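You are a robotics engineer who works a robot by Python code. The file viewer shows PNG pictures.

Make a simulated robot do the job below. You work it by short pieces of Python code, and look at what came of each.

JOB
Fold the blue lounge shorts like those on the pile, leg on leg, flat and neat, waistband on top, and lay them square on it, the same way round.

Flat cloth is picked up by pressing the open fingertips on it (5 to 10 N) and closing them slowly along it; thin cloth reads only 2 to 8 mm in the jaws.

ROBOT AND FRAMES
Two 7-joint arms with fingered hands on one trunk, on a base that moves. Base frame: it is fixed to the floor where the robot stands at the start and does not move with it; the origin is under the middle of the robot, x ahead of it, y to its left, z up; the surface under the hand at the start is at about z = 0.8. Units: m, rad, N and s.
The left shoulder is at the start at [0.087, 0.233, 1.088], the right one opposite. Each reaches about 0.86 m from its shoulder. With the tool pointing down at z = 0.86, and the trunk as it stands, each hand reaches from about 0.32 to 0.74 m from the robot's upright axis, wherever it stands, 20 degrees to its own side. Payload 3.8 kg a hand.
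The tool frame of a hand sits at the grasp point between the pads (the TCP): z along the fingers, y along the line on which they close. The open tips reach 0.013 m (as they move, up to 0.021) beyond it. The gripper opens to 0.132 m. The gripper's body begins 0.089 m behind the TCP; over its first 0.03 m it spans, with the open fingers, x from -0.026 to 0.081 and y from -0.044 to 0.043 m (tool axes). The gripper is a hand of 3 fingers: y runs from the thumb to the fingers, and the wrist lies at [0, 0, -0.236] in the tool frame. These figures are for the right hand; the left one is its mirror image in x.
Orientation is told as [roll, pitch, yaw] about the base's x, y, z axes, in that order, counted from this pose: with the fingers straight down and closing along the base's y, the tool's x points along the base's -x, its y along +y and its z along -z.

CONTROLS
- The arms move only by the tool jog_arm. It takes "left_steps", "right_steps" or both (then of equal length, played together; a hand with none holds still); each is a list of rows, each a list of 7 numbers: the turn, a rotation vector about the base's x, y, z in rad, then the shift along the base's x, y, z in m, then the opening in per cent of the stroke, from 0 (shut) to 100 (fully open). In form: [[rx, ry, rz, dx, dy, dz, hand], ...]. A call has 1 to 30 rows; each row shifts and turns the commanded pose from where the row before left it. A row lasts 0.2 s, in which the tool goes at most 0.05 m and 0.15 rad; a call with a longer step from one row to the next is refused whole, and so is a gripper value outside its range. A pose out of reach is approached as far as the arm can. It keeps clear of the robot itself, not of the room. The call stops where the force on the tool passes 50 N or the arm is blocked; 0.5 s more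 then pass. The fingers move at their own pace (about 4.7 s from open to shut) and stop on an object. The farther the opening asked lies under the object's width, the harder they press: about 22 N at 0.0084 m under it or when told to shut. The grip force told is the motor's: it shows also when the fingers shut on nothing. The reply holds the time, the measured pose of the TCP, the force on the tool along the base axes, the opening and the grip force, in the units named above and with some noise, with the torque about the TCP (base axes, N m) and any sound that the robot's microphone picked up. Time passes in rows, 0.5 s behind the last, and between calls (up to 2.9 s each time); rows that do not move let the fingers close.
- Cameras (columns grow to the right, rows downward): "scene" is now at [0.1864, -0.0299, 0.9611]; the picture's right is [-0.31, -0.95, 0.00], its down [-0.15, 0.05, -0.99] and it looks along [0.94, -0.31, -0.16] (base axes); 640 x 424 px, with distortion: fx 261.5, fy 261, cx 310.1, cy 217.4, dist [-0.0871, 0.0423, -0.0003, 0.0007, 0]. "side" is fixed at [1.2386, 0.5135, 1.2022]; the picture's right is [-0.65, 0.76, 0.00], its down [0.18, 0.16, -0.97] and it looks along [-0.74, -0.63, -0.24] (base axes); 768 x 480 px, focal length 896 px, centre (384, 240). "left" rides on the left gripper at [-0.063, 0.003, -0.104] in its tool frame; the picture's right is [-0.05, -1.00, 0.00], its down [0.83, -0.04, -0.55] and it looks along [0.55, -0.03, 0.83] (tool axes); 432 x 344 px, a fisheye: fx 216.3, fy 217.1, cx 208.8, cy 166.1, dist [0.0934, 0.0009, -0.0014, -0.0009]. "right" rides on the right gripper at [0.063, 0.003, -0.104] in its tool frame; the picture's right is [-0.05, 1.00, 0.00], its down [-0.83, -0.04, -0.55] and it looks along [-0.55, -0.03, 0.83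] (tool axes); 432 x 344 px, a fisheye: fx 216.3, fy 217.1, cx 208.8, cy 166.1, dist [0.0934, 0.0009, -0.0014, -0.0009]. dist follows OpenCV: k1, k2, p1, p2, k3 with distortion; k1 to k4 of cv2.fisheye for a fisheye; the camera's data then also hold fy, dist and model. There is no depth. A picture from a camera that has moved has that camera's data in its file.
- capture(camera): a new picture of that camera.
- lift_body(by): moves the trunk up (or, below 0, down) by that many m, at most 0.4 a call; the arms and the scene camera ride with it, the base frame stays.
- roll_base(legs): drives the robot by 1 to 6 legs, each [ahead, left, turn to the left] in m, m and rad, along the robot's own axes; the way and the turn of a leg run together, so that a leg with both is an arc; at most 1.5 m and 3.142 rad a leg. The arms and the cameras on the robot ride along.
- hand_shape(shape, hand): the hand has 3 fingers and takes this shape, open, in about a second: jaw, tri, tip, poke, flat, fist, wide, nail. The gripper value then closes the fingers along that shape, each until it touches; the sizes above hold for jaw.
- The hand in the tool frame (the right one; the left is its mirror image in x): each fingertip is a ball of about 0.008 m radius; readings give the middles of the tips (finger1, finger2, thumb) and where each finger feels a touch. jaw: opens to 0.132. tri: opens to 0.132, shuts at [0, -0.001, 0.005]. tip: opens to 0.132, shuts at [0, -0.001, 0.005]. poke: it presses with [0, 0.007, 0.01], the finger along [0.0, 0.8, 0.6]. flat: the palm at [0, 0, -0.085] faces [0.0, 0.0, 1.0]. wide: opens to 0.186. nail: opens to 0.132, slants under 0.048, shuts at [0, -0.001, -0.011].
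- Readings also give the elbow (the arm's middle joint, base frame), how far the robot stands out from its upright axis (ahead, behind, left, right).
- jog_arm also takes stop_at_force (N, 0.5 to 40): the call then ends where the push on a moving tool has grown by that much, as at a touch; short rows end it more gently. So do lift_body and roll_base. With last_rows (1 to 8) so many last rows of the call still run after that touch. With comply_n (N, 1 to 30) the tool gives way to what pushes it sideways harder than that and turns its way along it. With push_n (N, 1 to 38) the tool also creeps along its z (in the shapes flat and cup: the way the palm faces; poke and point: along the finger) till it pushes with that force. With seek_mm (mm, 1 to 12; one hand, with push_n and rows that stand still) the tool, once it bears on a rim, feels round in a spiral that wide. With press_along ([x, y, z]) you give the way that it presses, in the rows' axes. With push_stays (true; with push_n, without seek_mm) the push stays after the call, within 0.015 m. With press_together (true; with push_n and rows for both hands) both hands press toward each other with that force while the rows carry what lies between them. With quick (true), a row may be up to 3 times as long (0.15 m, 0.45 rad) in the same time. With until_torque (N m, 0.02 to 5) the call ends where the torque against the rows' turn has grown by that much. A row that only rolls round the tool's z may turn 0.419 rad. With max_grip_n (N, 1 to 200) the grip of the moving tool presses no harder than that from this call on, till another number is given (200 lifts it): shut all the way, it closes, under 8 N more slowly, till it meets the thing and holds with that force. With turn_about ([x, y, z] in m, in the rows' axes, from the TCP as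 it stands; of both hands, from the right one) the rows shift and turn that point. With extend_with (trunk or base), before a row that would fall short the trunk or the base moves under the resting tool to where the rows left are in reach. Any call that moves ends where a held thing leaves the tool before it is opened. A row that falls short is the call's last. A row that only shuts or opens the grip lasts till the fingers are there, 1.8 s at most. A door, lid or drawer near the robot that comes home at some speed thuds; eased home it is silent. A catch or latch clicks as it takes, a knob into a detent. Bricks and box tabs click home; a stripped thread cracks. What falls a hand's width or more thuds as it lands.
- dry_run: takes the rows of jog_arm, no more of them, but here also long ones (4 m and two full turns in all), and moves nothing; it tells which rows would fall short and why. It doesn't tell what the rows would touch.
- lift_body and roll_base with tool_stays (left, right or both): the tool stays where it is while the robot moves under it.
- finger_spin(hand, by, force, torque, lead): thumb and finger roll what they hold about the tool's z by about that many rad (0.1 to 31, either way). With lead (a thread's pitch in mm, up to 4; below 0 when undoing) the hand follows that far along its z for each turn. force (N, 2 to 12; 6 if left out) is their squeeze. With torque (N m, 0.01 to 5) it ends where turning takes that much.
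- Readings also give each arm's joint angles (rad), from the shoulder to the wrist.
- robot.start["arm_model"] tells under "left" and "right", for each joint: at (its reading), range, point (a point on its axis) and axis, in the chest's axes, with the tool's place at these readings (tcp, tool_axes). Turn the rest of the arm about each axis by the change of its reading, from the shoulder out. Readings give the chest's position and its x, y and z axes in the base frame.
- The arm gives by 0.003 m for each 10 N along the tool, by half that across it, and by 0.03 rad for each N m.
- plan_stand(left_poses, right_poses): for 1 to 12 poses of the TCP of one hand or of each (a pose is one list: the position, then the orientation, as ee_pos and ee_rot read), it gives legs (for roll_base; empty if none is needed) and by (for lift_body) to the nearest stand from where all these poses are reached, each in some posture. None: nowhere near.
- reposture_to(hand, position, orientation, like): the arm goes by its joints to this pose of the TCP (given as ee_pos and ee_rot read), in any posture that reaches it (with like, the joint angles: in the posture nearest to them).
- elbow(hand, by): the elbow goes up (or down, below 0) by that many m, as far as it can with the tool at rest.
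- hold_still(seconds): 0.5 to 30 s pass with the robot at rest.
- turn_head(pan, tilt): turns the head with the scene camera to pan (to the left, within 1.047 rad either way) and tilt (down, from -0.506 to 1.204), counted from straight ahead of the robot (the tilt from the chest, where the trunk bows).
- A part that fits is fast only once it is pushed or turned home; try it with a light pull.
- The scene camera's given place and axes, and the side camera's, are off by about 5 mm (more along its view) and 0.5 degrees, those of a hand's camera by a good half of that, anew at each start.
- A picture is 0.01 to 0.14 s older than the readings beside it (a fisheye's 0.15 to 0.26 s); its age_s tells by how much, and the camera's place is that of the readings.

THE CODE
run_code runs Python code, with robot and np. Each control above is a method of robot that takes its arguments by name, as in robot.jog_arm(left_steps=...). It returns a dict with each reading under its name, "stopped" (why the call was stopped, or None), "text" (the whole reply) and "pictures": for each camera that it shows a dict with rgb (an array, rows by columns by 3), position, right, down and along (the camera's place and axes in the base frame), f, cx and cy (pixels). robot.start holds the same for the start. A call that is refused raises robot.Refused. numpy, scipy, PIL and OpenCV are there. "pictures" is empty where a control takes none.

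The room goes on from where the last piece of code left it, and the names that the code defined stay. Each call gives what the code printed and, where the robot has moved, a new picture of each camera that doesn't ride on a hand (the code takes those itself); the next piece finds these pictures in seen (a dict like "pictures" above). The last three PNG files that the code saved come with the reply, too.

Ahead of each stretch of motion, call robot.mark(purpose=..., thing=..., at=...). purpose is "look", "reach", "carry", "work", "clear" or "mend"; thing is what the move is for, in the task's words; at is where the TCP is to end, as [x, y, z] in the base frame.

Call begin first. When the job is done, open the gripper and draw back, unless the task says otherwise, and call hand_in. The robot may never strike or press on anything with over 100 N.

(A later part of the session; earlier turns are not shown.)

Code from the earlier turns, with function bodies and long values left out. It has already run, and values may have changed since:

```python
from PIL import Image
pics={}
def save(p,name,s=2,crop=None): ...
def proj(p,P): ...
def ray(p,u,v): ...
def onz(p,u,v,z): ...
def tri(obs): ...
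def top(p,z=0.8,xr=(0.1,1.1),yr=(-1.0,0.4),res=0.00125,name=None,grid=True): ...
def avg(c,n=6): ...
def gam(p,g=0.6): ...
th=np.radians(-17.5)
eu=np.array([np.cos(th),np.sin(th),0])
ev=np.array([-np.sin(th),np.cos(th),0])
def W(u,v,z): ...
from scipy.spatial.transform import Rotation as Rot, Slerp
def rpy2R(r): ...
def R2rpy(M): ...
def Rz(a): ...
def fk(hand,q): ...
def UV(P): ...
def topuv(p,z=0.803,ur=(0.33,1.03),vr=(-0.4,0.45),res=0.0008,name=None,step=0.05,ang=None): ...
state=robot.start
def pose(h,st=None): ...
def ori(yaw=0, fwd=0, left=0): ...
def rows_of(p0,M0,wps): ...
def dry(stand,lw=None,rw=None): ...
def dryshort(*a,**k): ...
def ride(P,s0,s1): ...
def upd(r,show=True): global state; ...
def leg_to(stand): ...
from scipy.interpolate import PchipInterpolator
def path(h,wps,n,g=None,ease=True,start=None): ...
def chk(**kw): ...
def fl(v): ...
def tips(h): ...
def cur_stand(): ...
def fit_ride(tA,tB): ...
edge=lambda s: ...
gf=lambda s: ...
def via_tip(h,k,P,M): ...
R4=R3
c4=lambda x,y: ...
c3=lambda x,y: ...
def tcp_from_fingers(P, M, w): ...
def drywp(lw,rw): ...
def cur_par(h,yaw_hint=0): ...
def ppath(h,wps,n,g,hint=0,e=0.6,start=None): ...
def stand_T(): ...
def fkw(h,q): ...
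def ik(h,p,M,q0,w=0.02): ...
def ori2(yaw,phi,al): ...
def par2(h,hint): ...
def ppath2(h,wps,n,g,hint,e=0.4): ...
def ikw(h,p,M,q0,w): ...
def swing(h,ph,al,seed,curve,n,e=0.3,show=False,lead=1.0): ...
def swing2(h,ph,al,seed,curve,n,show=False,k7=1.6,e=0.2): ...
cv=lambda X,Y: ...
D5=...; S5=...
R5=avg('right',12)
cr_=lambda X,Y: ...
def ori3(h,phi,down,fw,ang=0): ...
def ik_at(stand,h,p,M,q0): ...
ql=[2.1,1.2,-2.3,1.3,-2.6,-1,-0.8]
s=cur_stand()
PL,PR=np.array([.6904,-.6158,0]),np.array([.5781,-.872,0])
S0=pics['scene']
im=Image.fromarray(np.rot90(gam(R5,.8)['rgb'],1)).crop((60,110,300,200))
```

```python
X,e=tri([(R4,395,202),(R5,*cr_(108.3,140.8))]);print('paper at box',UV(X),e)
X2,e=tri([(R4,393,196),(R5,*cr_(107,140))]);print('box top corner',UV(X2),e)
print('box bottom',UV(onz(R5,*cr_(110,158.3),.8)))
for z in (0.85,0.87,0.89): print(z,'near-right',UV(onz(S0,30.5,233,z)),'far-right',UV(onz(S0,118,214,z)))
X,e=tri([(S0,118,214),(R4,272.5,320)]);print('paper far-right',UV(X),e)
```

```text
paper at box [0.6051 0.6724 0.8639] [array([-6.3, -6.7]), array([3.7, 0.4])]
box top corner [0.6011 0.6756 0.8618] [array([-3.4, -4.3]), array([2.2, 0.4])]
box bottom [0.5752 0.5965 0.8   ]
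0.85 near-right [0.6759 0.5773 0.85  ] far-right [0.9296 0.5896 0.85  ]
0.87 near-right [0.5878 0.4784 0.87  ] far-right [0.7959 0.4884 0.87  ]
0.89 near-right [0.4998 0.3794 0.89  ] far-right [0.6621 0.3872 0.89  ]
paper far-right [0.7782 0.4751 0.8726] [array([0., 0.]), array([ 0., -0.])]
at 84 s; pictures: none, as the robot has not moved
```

```python
def hand_spheres(h,p,M,pts=None):
    sx=-1 if h=='left' else 1
    S=[(p+M@[0,0,-d],rr) for d,rr in [(.115,.045),(.14,.045),(.17,.04),(.2,.038),(.236,.045)]]
    S+=[(p+M@[sx*.066,0,-.112],.022),(p+M@[-sx*.045,0,-.13],.02),(p+M@[0,-.05,-.04],.011),(p+M@[0,-.04,-.07],.012)]
    S+=[(p+M@[k,.05,-.035],.011) for k in (-.012,.012)]
    if pts is not None: S+=[(pts[5]+(pts[3]-pts[5])*k,.042) for k in (.15,.3,.5,.7)]
    return S
def clear(h,p,M,pts=None):
    cp=ct=9
    for c,rr in hand_spheres(h,p,M,pts):
        c=UV(c);q=np.clip(c,[.575,.465,.80],[.80,.9,.875]);q[2]=np.clip(c[2],.866,.875) if q[1]<.58 else q[2]
        cp=min(cp,np.linalg.norm(c-q)-rr);ct=min(ct,c[2]-rr-.8)
    return round(cp,3),round(ct,3)
def thumb_pose(h,P,M,w): return np.array(P)-M@np.array([0,-(w/2+0.009),0.004]),M
def link(M): return UV(0.8*M[:,2]+0.6*M[:,1]).round(2)
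ql=[2.1,1.2,-2.3,1.3,-2.6,-0.6,-2.0]
for st in (cur_stand(),):
  for d,f in [(30,35),(30,45),(35,35),(35,45),(40,30),(40,40)]:
    for ph in (195,210):
        p,M=thumb_pose('left',W(.62,.338,.819),ori3('left',ph,d,f),0.03)
        o=ik_at(st,'left',p,M,ql)
        print(d,f,ph,*o,'clear',clear('left',p,M,fkw('left',o[0])[2]),'link',link(M))
  for d,f in [(28,20),(30,25),(33,30),(35,35)]:
    for ph in (180,195):
        p,M=thumb_pose('right',W(.618,.02,.815),ori3('right',ph,d,f),0.03)
        o=ik_at(st,'right',p,M,ql)
        print('R',d,f,ph,*o,'clear',clear('right',p,M),'link',link(M))
```

```text
30 35 195 [ 2.04  1.28 -2.18  1.33 -2.6  -0.53 -2.25] 0.0 0.0 clear (np.float64(0.013), np.float64(0.008)) link [ 0.44 -0.89  0.1 ]
30 35 210 [ 2.    1.31 -2.1   1.36 -2.67 -0.5  -2.48] 0.0 0.0 clear (np.float64(0.016), np.float64(0.01)) link [ 0.3  -0.95  0.05]
30 45 195 [ 1.97  1.36 -2.01  1.5  -2.55 -0.24 -2.28] 0.0 0.0 clear (np.float64(0.029), np.float64(0.008)) link [ 0.58 -0.8   0.1 ]
30 45 210 [ 1.9   1.38 -1.91  1.53 -2.68 -0.21 -2.45] 0.0 0.0 clear (np.float64(0.033), np.float64(0.01)) link [ 0.46 -0.89  0.05]
35 35 195 [ 2.14  1.24 -2.29  1.32 -2.67 -0.52 -2.13] 0.0 0.0 clear (np.float64(0.022), np.float64(0.013)) link [ 0.44 -0.9   0.02]
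35 35 210 [ 2.1   1.27 -2.22  1.35 -2.75 -0.48 -2.35] 0.0 0.0 clear (np.float64(0.024), np.float64(0.015)) link [ 0.3  -0.95 -0.03]
35 45 195 [ 2.13  1.3  -2.21  1.48 -2.61 -0.25 -2.13] 0.0 0.0 clear (np.float64(0.036), np.float64(0.013)) link [ 0.59 -0.81  0.02]
35 45 210 [ 2.09  1.32 -2.14  1.51 -2.74 -0.22 -2.3 ] 0.0 0.0 clear (np.float64(0.039), np.float64(0.015)) link [ 0.46 -0.89 -0.03]
40 30 195 [ 2.2   1.16 -2.4   1.22 -2.75 -0.64 -2.03] 0.0 0.0 clear (np.float64(0.028), np.float64(0.017)) link [ 0.36 -0.93 -0.07]
40 30 210 [ 2.2   1.17 -2.39  1.26 -2.76 -0.62 -2.3 ] 0.0 0.0 clear (np.float64(0.028), np.float64(0.019)) link [ 0.21 -0.97 -0.12]
40 40 195 [ 2.25  1.2  -2.41  1.38 -2.68 -0.4  -2.01] 0.0 0.0 clear (np.float64(0.037), np.float64(0.017)) link [ 0.51 -0.85 -0.07]
40 40 210 [ 2.23  1.23 -2.36  1.41 -2.76 -0.37 -2.22] 0.0 0.0 clear (np.float64(0.039), np.float64(0.019)) link [ 0.38 -0.92 -0.12]
R 28 20 180 [ 2.03  0.7  -2.2   0.82 -2.6  -0.86 -1.88] 0.0 0.0 clear (np.float64(0.43), np.float64(0.002)) link [0.34 0.93 0.15]
R 28 20 195 [ 2.02  0.73 -2.16  0.88 -2.65 -0.82 -2.14] 0.0 0.0 clear (np.float64(0.426), np.float64(0.002)) link [0.19 0.97 0.14]
R 30 25 180 [ 2.08  0.75 -2.21  0.97 -2.58 -0.7  -1.88] 0.0 0.0 clear (np.float64(0.427), np.float64(0.003)) link [0.42 0.9  0.12]
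R 30 25 195 [ 2.07  0.78 -2.16  1.01 -2.64 -0.66 -2.12] 0.0 0.0 clear (np.float64(0.421), np.float64(0.004)) link [0.27 0.96 0.1 ]
R 33 30 180 [ 2.14  0.76 -2.25  1.08 -2.56 -0.55 -1.83] 0.0 0.0 clear (np.float64(0.422), np.float64(0.006)) link [0.5  0.86 0.07]
R 33 30 195 [ 2.12  0.79 -2.19  1.12 -2.64 -0.51 -2.07] 0.0 0.0 clear (np.float64(0.415), np.float64(0.007)) link [0.36 0.93 0.05]
R 35 35 180 [ 2.18  0.77 -2.27  1.16 -2.53 -0.42 -1.81] 0.0 0.0 clear (np.float64(0.419), np.float64(0.008)) link [0.57 0.82 0.03]
R 35 35 195 [ 2.16  0.8  -2.21  1.2  -2.62 -0.38 -2.02] 0.0 0.0 clear (np.float64(0.411), np.float64(0.009)) link [0.44 0.9  0.02]
at 84 s; pictures: none, as the robot has not moved
```

```python
def spath(h,wps,n,g,e=0.5):
    # wps: (p,M,t); slerp between way points
    p0,M0=pose(h);T=np.array([0]+[w[2] for w in wps],float)
    fp=PchipInterpolator(T,np.array([p0]+[w[0] for w in wps]))
    rv=np.array([Rot.from_matrix(M@M0.T).as_rotvec() for M in [M0]+[w[1] for w in wps]]);fr=PchipInterpolator(T,rv)
    s=np.arange(1,n+1)/n;t=(1-e)*s+e*(3*s*s-2*s**3)
    out=[(fp(ti),Rot.from_rotvec(fr(ti)).as_matrix()@M0,g(si) if callable(g) else g) for ti,si in zip(t,s)]
    return rows_of(p0,M0,out),out
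ML=ori3('left',200,38,35);MR=ori3('right',190,34,28)
lw=[(W(.52,.305,.892),ori3('left',185,32,25),.5),(*thumb_pose('left',W(.612,.345,.832),ML,.036),1)]
rw=[(W(.52,-.015,.872),ori3('right',178,28,17),.5),(*thumb_pose('right',W(.612,.008,.825),MR,.036),1)]
ls,lo=spath('left',lw,14,27);rs,ro=spath('right',rw,14,27)
print(min(clear('left',p,M)[0] for p,M,_ in lo),min(clear('left',p,M)[1] for p,M,_ in lo),min(clear('right',p,M)[1] for p,M,_ in ro))
if chk(left_steps=ls,right_steps=rs):
    robot.mark(purpose='reach',thing='blue lounge shorts: both ends of the fold',at=fl(lw[-1][0]))
    r=upd(robot.jog_arm(left_steps=ls,right_steps=rs));print(r['left_joint angles'],r['right_joint angles'])
    print([l for l in r['text'].split('\n') if 'reach' in l or 'touch' in l])
    L6=avg('left',8);R6=avg('right',8)
    def both(Lp,Rp,name,g=.7,box=(60,90,300,330)):
        a=Image.fromarray(np.rot90(gam(Lp,g)['rgb'],-1)).crop((344-box[2],box[1],344-box[0],box[3]));b=Image.fromarray(np.rot90(gam(Rp,g)['rgb'],1)).crop(box)
        im=Image.fromarray(np.hstack([np.array(a),np.array(b)]));im.resize((im.width*3,im.height*3),Image.LANCZOS).save(name)
    both(L6,R6,'a.png')
    print([UV(t) for t in tips('left')],[UV(t) for t in tips('right')])
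```

```text
0.036 0.031 0.02
left_steps max step 0.019 0.093
right_steps max step 0.019 0.067
every row is in reach
stopped: None clock 87.5
left uvz [0.6117 0.3293 0.8539] rpy [  50.1   15.3 -175.1] F [0.7, -0.1, 0.3] w 0.0343 gf 0.2
right uvz [0.6142 0.0207 0.8493] rpy [ 55.9  -8.1 -39.8] F [0.7, 1.1, 2.0] w 0.0366 gf 0.0
base [-0.0935  0.1222] -4.6
[2.236, 1.251, -2.363, 1.368, -2.773, -0.506, -2.087] [2.14, 0.813, -2.19, 1.101, -2.717, -0.578, -1.918]
[]
[array([0.6055, 0.3049, 0.8669]), array([0.6268, 0.312 , 0.8732]), array([0.6123, 0.3452, 0.8315])] [array([0.6081, 0.0437, 0.8667]), array([0.6302, 0.0347, 0.8698]), array([0.6131, 0.0085, 0.8251])]
at 88 s; pictures: scene, side, a.png
```

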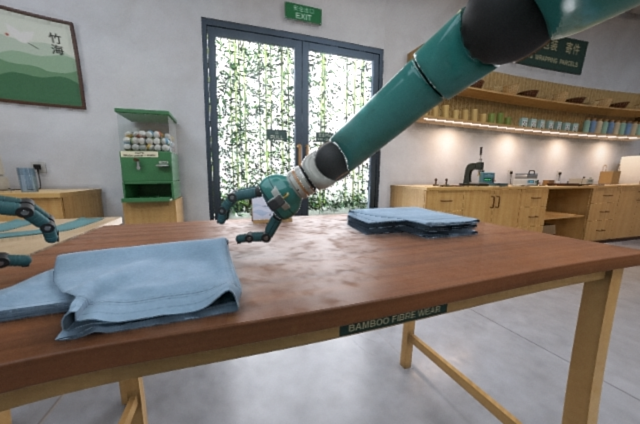

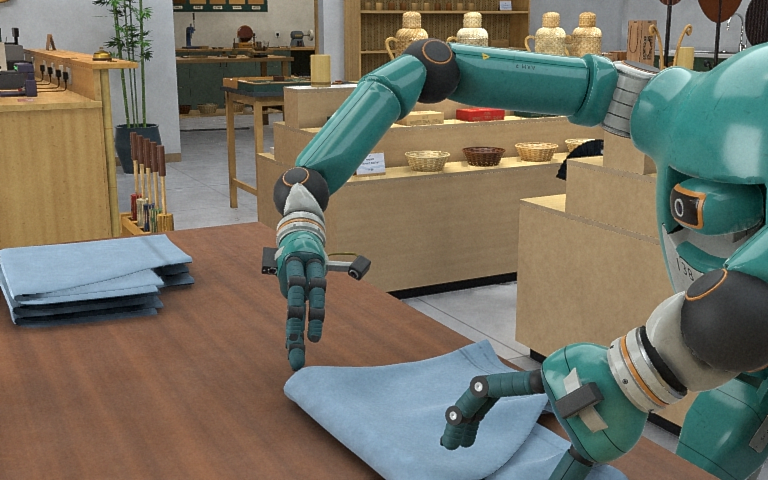

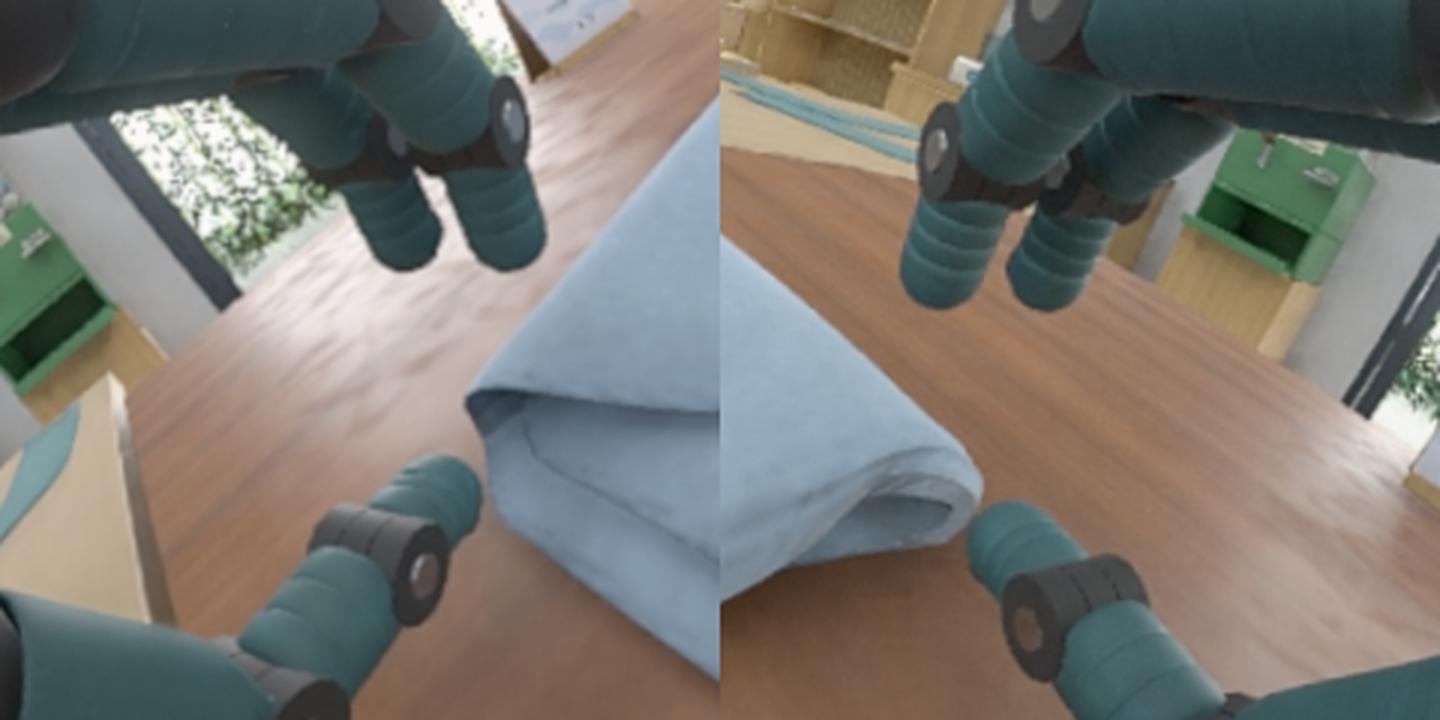

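```python
c6=lambda x,y:cr_(60+(x-720)/3-.5,90+y/3-.5)
c5=lambda x,y:cr_(200+x/12-.5,170+y/12-.5)
l6=lambda x,y:(90+y/3-.5,343-(44+x/3-.5))
def onv(p,u,v,vv):
    w=ray(p,u,v);o=p['position'];return o+w*(vv-o@ev)/(w@ev)
for nm,a,b in [('wall in',(950,512),(866,420)),('apex out',(983,490),(920,385)),('roof in',(890,490),(770,382)),('top out',(935,447),(800,262)),('floor',(920,546),(800,512))]:
    X,e=tri([(R6,*c6(*a)),(R5,*c5(*b))]);print(nm,UV(X),e,UV(onv(R6,*c6(*a),.038)))
print('thumb proj R',proj(R6,tips('right')[2]),c6(1010,545))
print('thumb proj L',proj(L6,tips('left')[2]),l6(440,497))
for nm,a,z in [('low edge',(515,535),.803),('low edge',(715,680),.803),('low edge',(492,490),.806),('up edge',(537,460),.809),('up edge',(715,560),.809)]:
    print(nm,UV(onz(L6,*l6(*a),z)))
for vv in (.30,.31,.32):
    print(vv,[UV(onv(L6,*l6(*a),vv)).round(3) for a in [(467,403),(490,388),(530,392),(600,402),(715,412),(525,415)]])
S6=avg('scene');save(gam(S6,.7),'a.png',s=9,crop=(0,215,120,300))
im=Image.fromarray(np.rot90(gam(L6,.55)['rgb'],-1)).crop((170,180,300,290));im.resize((1170,990),Image.LANCZOS).save('b.png')
```

```text
wall in [0.6279 0.0319 0.8077] [array([ 0.1, -0.4]), array([-0. ,  0.2])] [0.6396 0.038  0.798 ]
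apex out [0.644  0.0343 0.8071] [array([ 0.1, -0.3]), array([0. , 0.2])] [0.6519 0.038  0.8014]
roof in [0.6104 0.0366 0.8162] [array([-0.8,  1.2]), array([ 0.2, -0.6])] [0.6107 0.038  0.8156]
top out [0.6115 0.0331 0.8315] [array([ 0.8, -1.7]), array([-0.1,  0.8])] [0.6212 0.038  0.8247]
floor [0.6256 0.0362 0.7941] [array([ 0.7, -2.1]), array([-0.1,  1.1])] [0.6319 0.038  0.7888]
thumb proj R [161.4548 156.5428] (159.83333333333337, 156.16666666666669)
thumb proj L [254.7381 155.572 ] (255.16666666666666, 152.83333333333334)
low edge [0.6178 0.334  0.803 ]
low edge [0.5587 0.3413 0.803 ]
low edge [0.6315 0.3274 0.806 ]
up edge [0.6228 0.3168 0.809 ]
up edge [0.5683 0.3242 0.809 ]
0.3 [array([0.679, 0.3  , 0.8  ]), array([0.658, 0.3  , 0.81 ]), array([0.639, 0.3  , 0.813]), array([0.613, 0.3  , 0.815]), array([0.58 , 0.3  , 0.819]), array([0.649, 0.3  , 0.802])]
0.31 [array([0.655, 0.31 , 0.814]), array([0.638, 0.31 , 0.824]), array([0.621, 0.31 , 0.826]), array([0.598, 0.31 , 0.827]), array([0.57 , 0.31 , 0.831]), array([0.629, 0.31 , 0.816])]
0.32 [array([0.631, 0.32 , 0.829]), array([0.617, 0.32 , 0.837]), array([0.603, 0.32 , 0.838]), array([0.584, 0.32 , 0.84 ]), array([0.56 , 0.32 , 0.843]), array([0.61 , 0.32 , 0.831])]
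at 88 s; pictures: a.png, b.png
```

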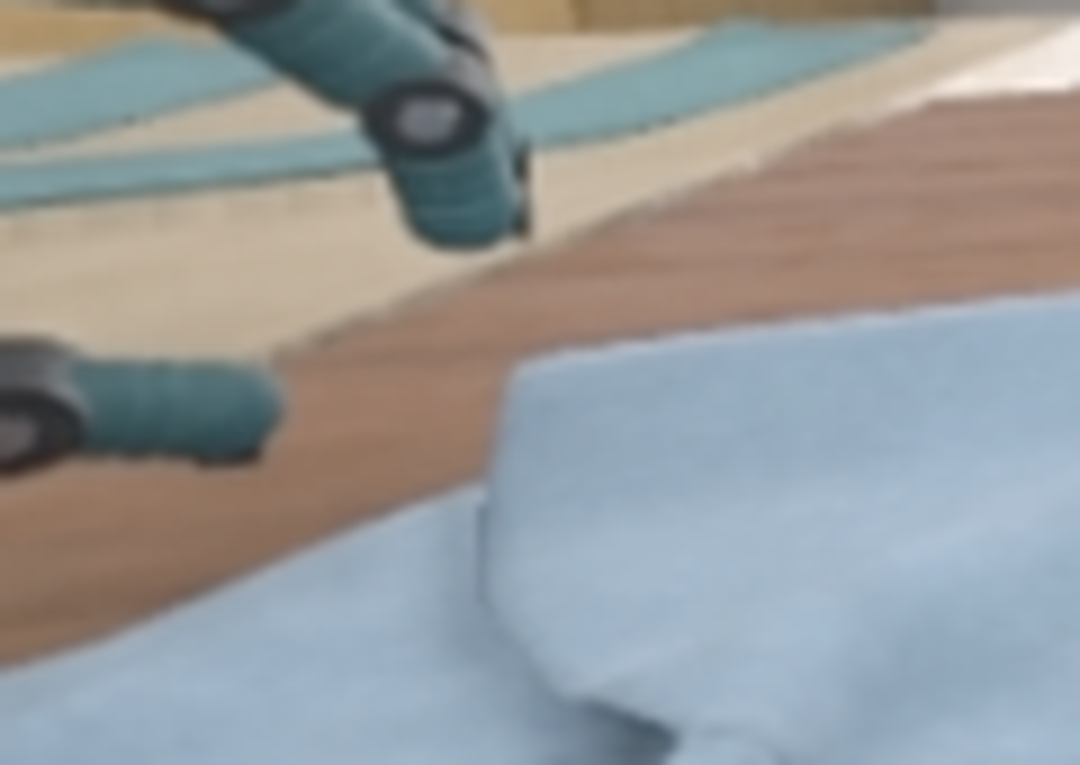

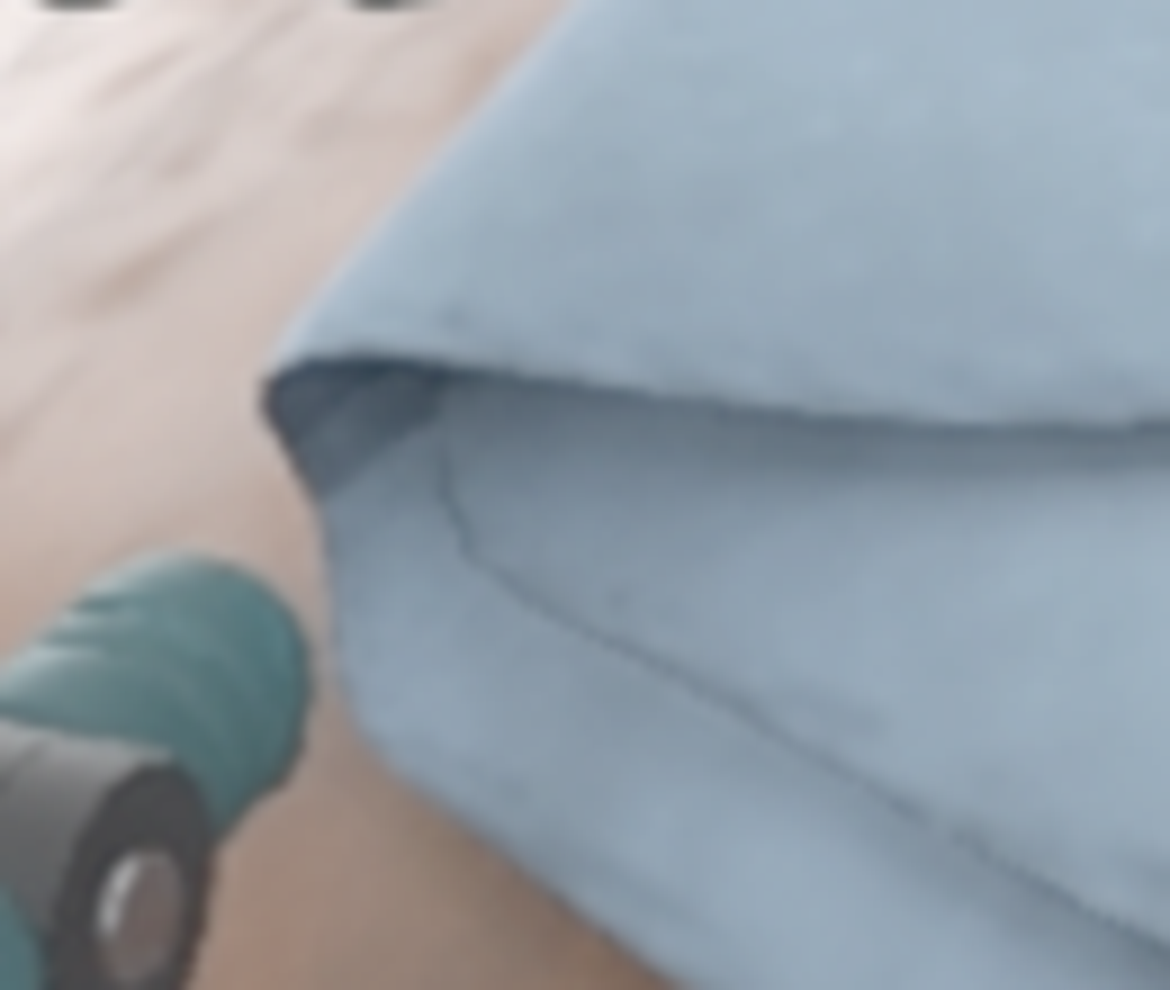

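```python
ML=ori3('left',200,41,36);MR=ori3('right',190,36,29)
lw=[(*thumb_pose('left',W(.624,.322,.823),ML,.035),1)]
rw=[(*thumb_pose('right',W(.614,.022,.811),MR,.036),1)]
ls,lo=spath('left',lw,5,27);rs,ro=spath('right',rw,5,27)
if chk(left_steps=ls,right_steps=rs):
    r=upd(robot.jog_arm(left_steps=ls,right_steps=rs));print(r['left_joint angles'],r['right_joint angles'])
    print([l for l in r['text'].split('\n') if 'reach' in l or 'touch' in l])
    L7=avg('left',8);R7=avg('right',8);both(L7,R7,'a.png')
    print([UV(t) for t in tips('left')],[UV(t) for t in tips('right')])
    im=Image.fromarray(np.rot90(gam(L7,.55)['rgb'],-1)).crop((150,180,280,290));im.resize((1170,990),Image.LANCZOS).save('b.png')
```

```text
left_steps max step 0.007 0.013
right_steps max step 0.005 0.011
every row is in reach
stopped: None clock 89.0
left uvz [0.624  0.3058 0.8451] rpy [  47.5   15.3 -175.4] F [0.5, -0.2, 0.2] w 0.0343 gf 0.0
right uvz [0.6162 0.0354 0.8348] rpy [ 53.5  -8.4 -40.7] F [0.9, 1.2, 1.6] w 0.0366 gf 0.0
base [-0.0935  0.1222] -4.6
[2.246, 1.159, -2.388, 1.33, -2.775, -0.468, -2.028] [2.149, 0.763, -2.215, 1.101, -2.717, -0.517, -1.887]
[]
[array([0.6182, 0.2809, 0.8572]), array([0.6396, 0.2879, 0.8634]), array([0.6242, 0.3226, 0.8233])] [array([0.6108, 0.0592, 0.8513]), array([0.6327, 0.0498, 0.8545]), array([0.6145, 0.0223, 0.8112])]
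at 89 s; pictures: scene, side, a.png, b.png
```

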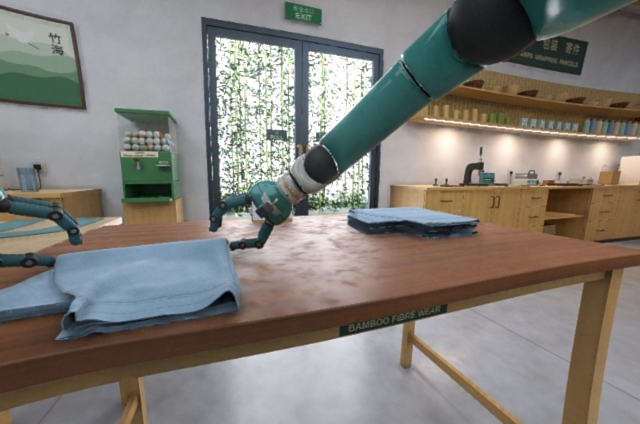

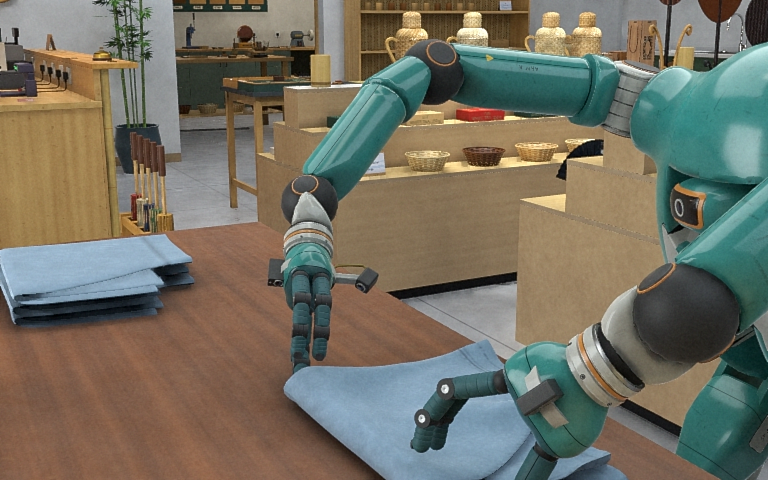

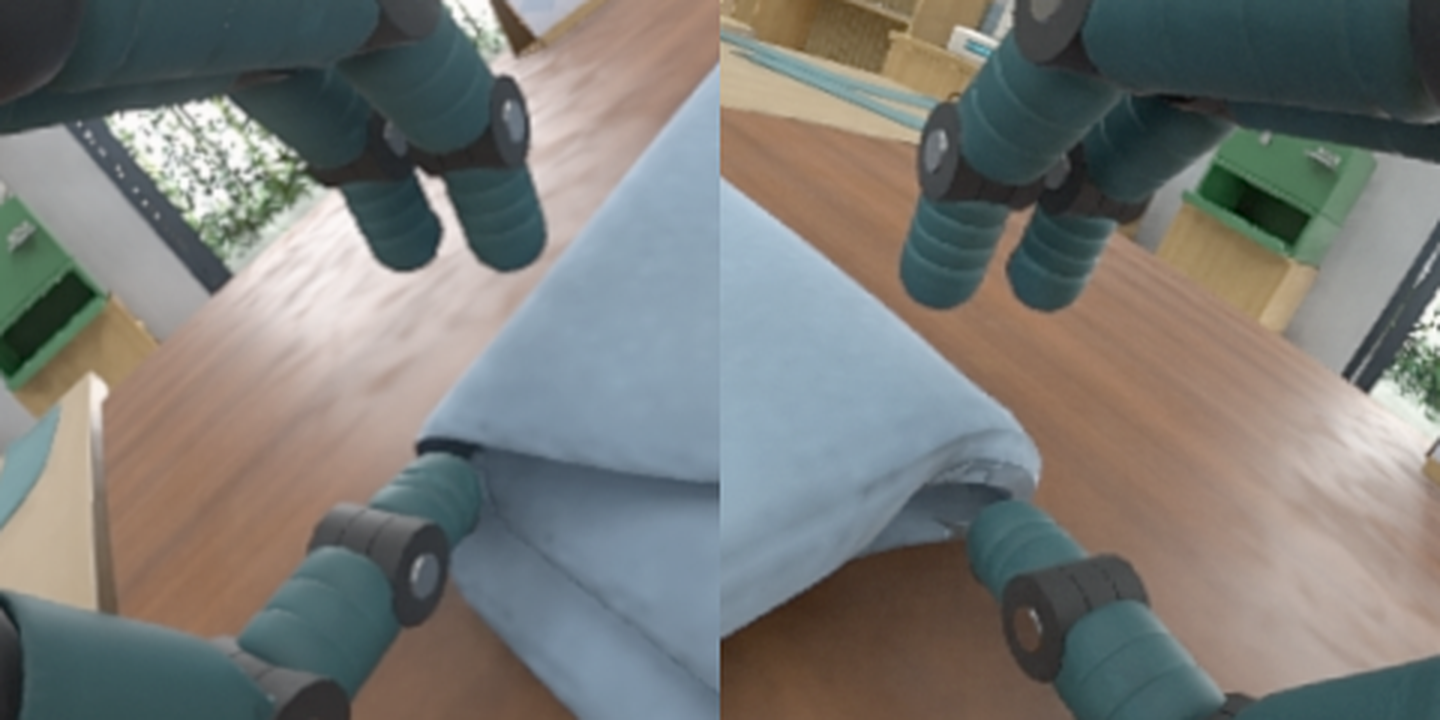

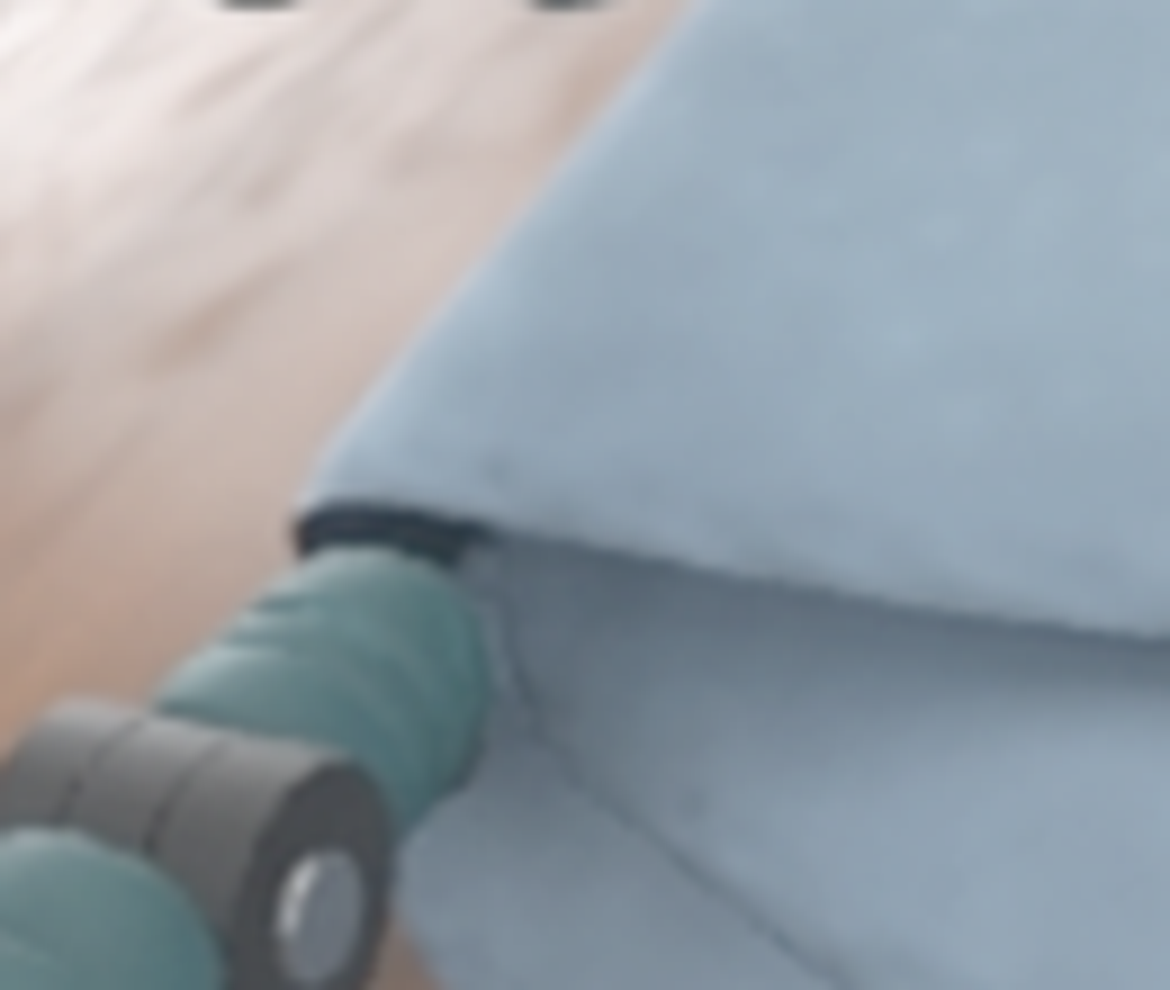

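```python
z6=lambda x,y:(180+y/9-.5,343-(170+x/9-.5));z7=lambda x,y:(180+y/9-.5,343-(150+x/9-.5))
for nm,a,b in [('apex rim',(263,392),(293,530)),('roof spot',(455,318),(492,467)),('upper notch',(470,562),(540,735)),('leg spot',(620,598),(690,800))]:
    X,e=tri([(L6,*z6(*a)),(L7,*z7(*b))]);print(nm,UV(X),e)
for nm,a,b,c in [('roof in',(890,490),(935,485),(770,382)),('apex',(983,490),(1042,468),(920,385)),('top',(935,447),(990,427),(800,262))]:
    X,e=tri([(R6,*c6(*a)),(R7,*c6(*b)),(R5,*c5(*c))]);print(nm,UV(X),e)
S7=avg('scene',8);im=Image.fromarray(np.hstack([gam(S7,.7)['rgb'][225:285,10:90],gam(S7,.7)['rgb'][215:275,195:275]]));im.resize((1440,540),Image.LANCZOS).save('a.png')
```

```text
apex rim [0.6495 0.3122 0.8182] [array([ 0.3, -0.4]), array([-0.4,  0.5])]
roof spot [0.6273 0.3041 0.8238] [array([ 0.3, -0.4]), array([-0.3,  0.5])]
upper notch [0.63   0.3129 0.8029] [array([ 0.6, -1.2]), array([-0.6,  1.4])]
leg spot [0.6109 0.3132 0.8057] [array([ 0.4, -0.9]), array([-0.4,  1. ])]
roof in [0.6098 0.0376 0.8155] [array([-0.9, -0.7]), array([0.4, 4.3]), array([-0.1, -1.5])]
apex [0.6467 0.0356 0.8065] [array([1.3, 0.4]), array([-1.9, -1.3]), array([0.4, 0.4])]
top [0.6146 0.0357 0.8294] [array([ 1.6, -2.2]), array([-0.5,  2.1]), array([-0.5,  0.3])]
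at 89 s; pictures: a.png
```

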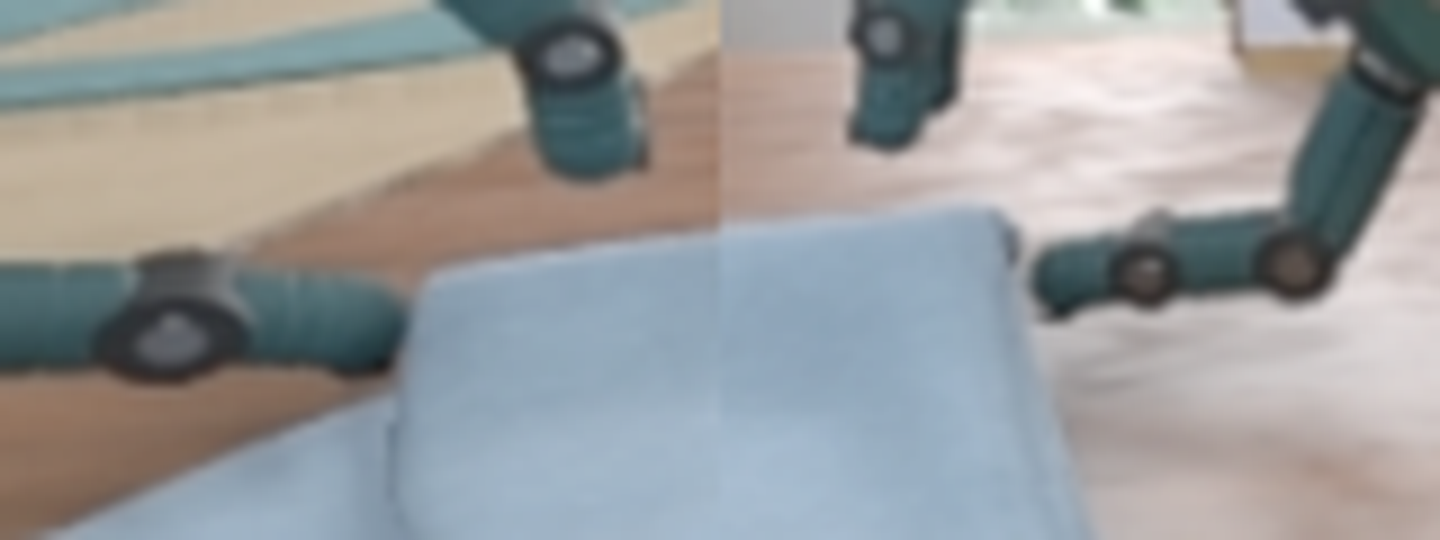

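```python
lw=[(*thumb_pose('left',W(.625,.312,.8170),ML,.035),.3),(*thumb_pose('left',W(.627,.272,.8165),ML,.035),1)]
rw=[(*thumb_pose('right',W(.614,.031,.8088),MR,.036),.3),(*thumb_pose('right',W(.616,.064,.8090),MR,.036),1)]
ls,lo=spath('left',lw,10,27,e=.2);rs,ro=spath('right',rw,10,27,e=.2)
if chk(left_steps=ls,right_steps=rs):
    r=upd(robot.jog_arm(left_steps=ls,right_steps=rs,stop_at_force=5));print(r['left_joint angles'],r['right_joint angles'])
    print([l for l in r['text'].split('\n') if 'reach' in l or 'touch' in l])
    L8=avg('left',8);R8=avg('right',8);both(L8,R8,'a.png')
    print([UV(t) for t in tips('left')],[UV(t) for t in tips('right')])
    im=Image.fromarray(np.rot90(gam(L8,.55)['rgb'],-1)).crop((130,180,260,290));im.resize((1170,990),Image.LANCZOS).save('b.png')
    S7=avg('scene',8);save(gam(S7,.7),'c.png',s=5,crop=(0,200,280,340))
```

```text
left_steps max step 0.006 0.005
right_steps max step 0.005 0.003
every row is in reach
stopped: None clock 91.7
left uvz [0.6276 0.2558 0.8372] rpy [  47.    14.9 -175. ] F [0.6, 0.3, 0.7] w 0.0347 gf 0.1
right uvz [0.6173 0.0772 0.8332] rpy [ 53.6  -7.9 -40.7] F [0.8, 0.8, 1.5] w 0.0366 gf 0.1
base [-0.0935  0.1222] -4.6
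[2.26, 1.049, -2.403, 1.342, -2.67, -0.384, -2.042] [2.169, 0.667, -2.25, 1.073, -2.632, -0.485, -1.888]
[]
[array([0.6221, 0.2307, 0.8492]), array([0.6435, 0.2379, 0.8552]), array([0.6274, 0.2727, 0.8155])] [array([0.612 , 0.1008, 0.8498]), array([0.6339, 0.0915, 0.8529]), array([0.6155, 0.0641, 0.8095])]
at 92 s; pictures: scene, side, a.png, b.png, c.png
```

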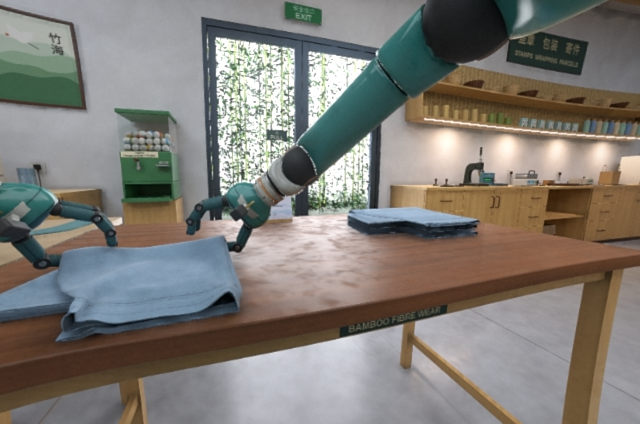

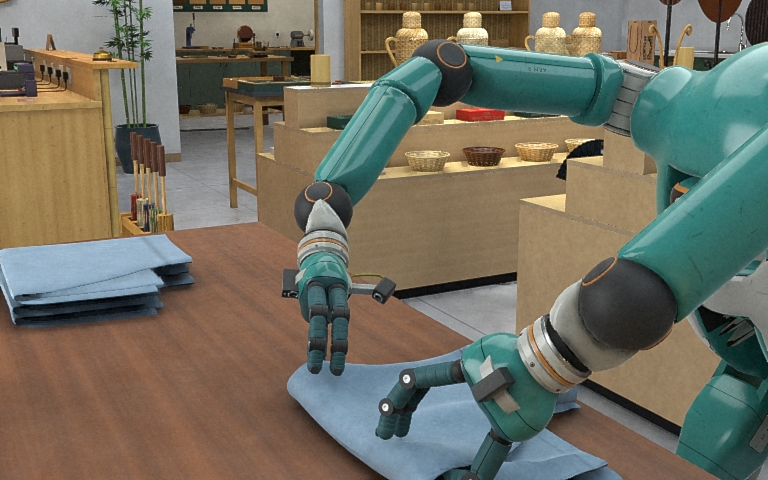

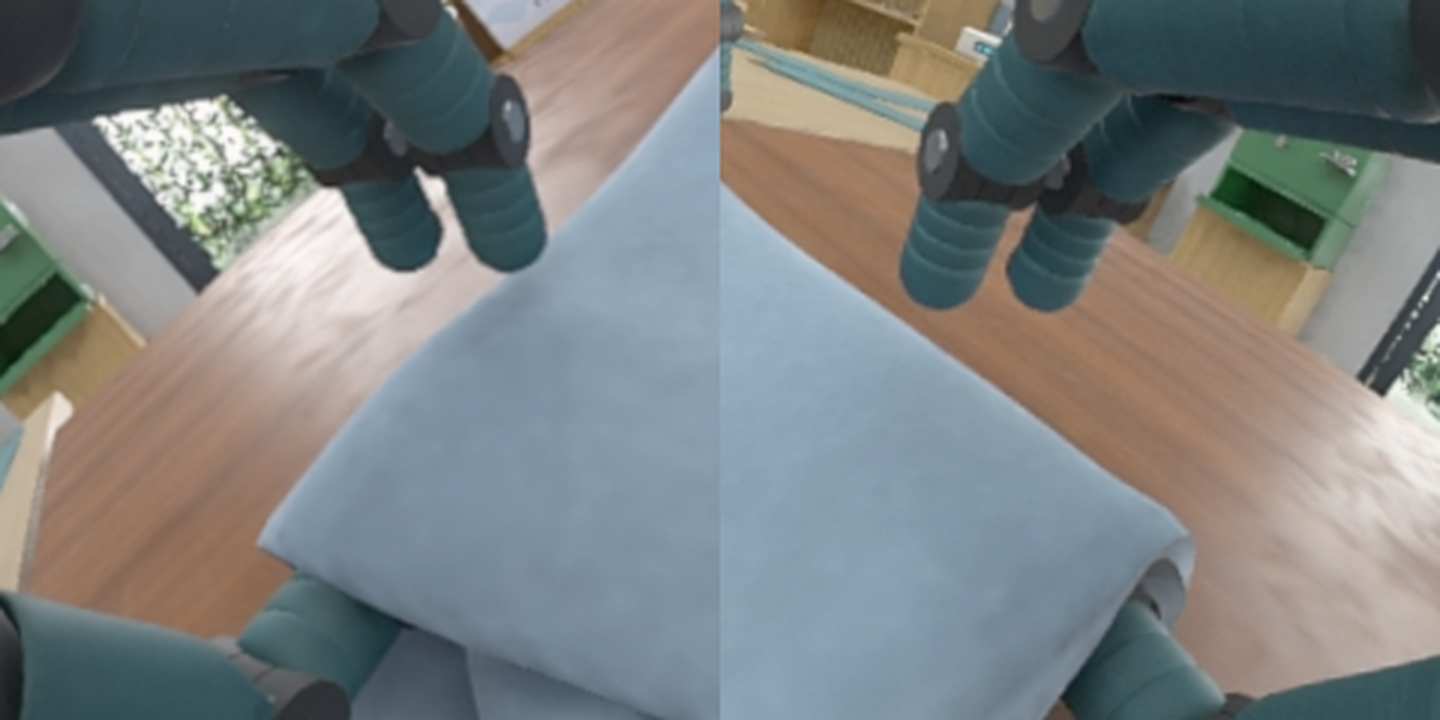

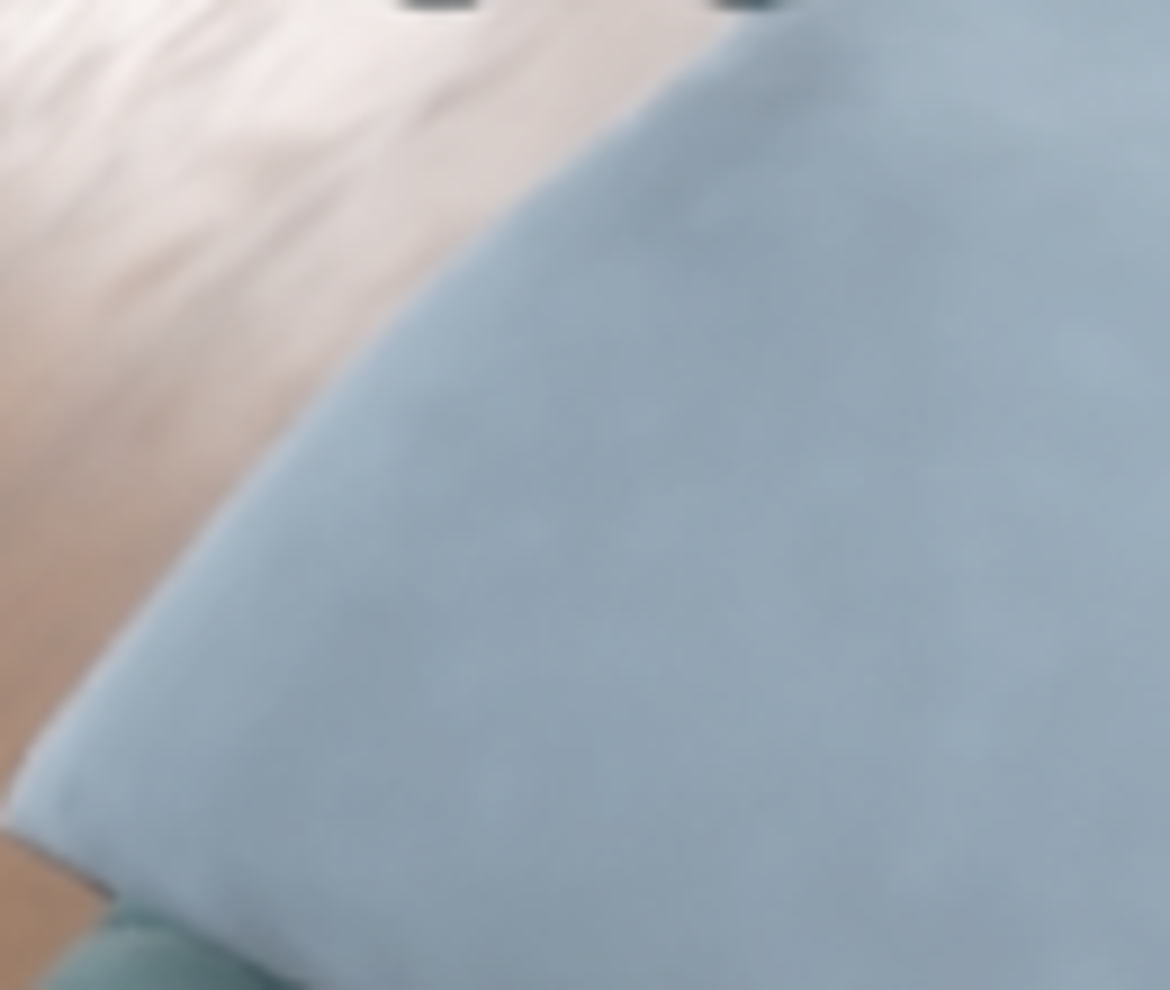

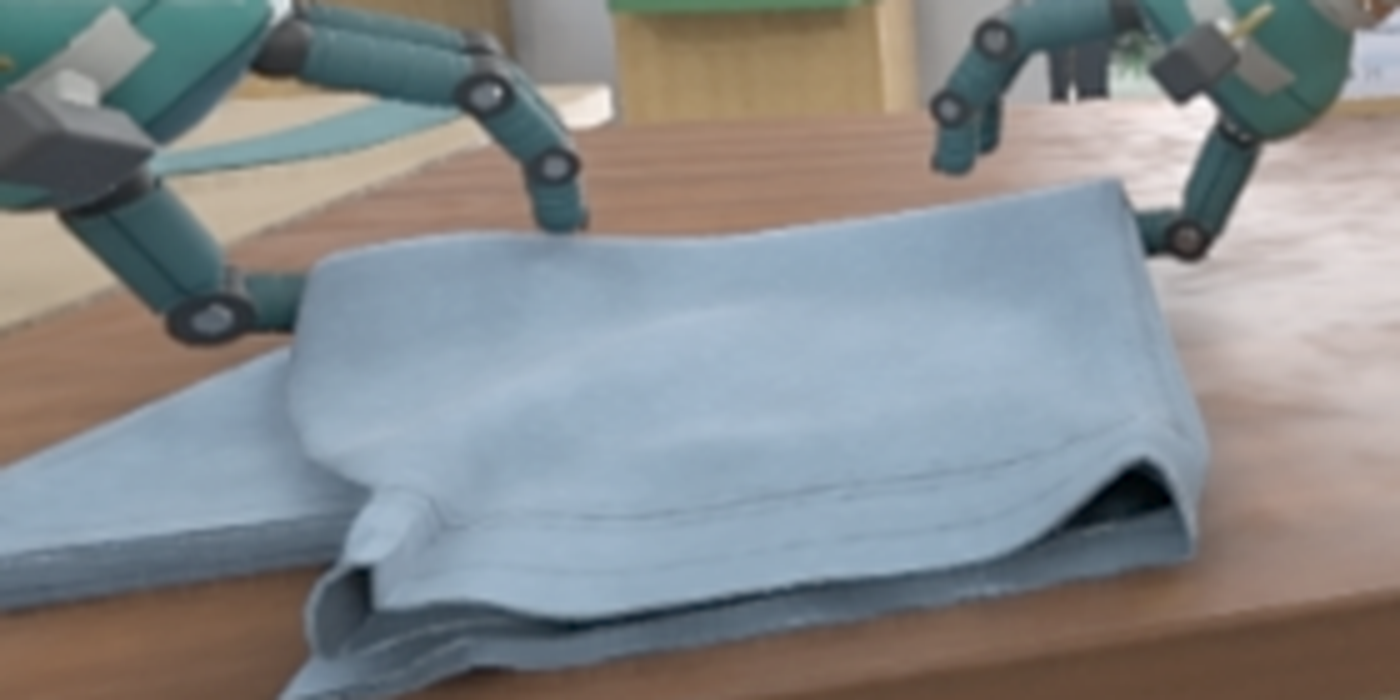

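```python
a=topuv(gam(L7,.6),z=0.807,ur=(0.5,0.7),vr=(0.2,0.4),res=0.0003,step=0.02)
b=topuv(gam(L8,.6),z=0.807,ur=(0.5,0.7),vr=(0.2,0.4),res=0.0003,step=0.02)
Image.fromarray(np.hstack([a,b])).save('a.png')
im=Image.fromarray(np.rot90(gam(L8,.55)['rgb'],-1)).crop((90,230,344,432));im.resize((im.width*5,im.height*5),Image.LANCZOS).save('b.png')
D8=avg('side');save(gam(D8,.7),'c.png',s=5,crop=(380,380,650,480))
```

```text
at 92 s; pictures: a.png, b.png, c.png
```

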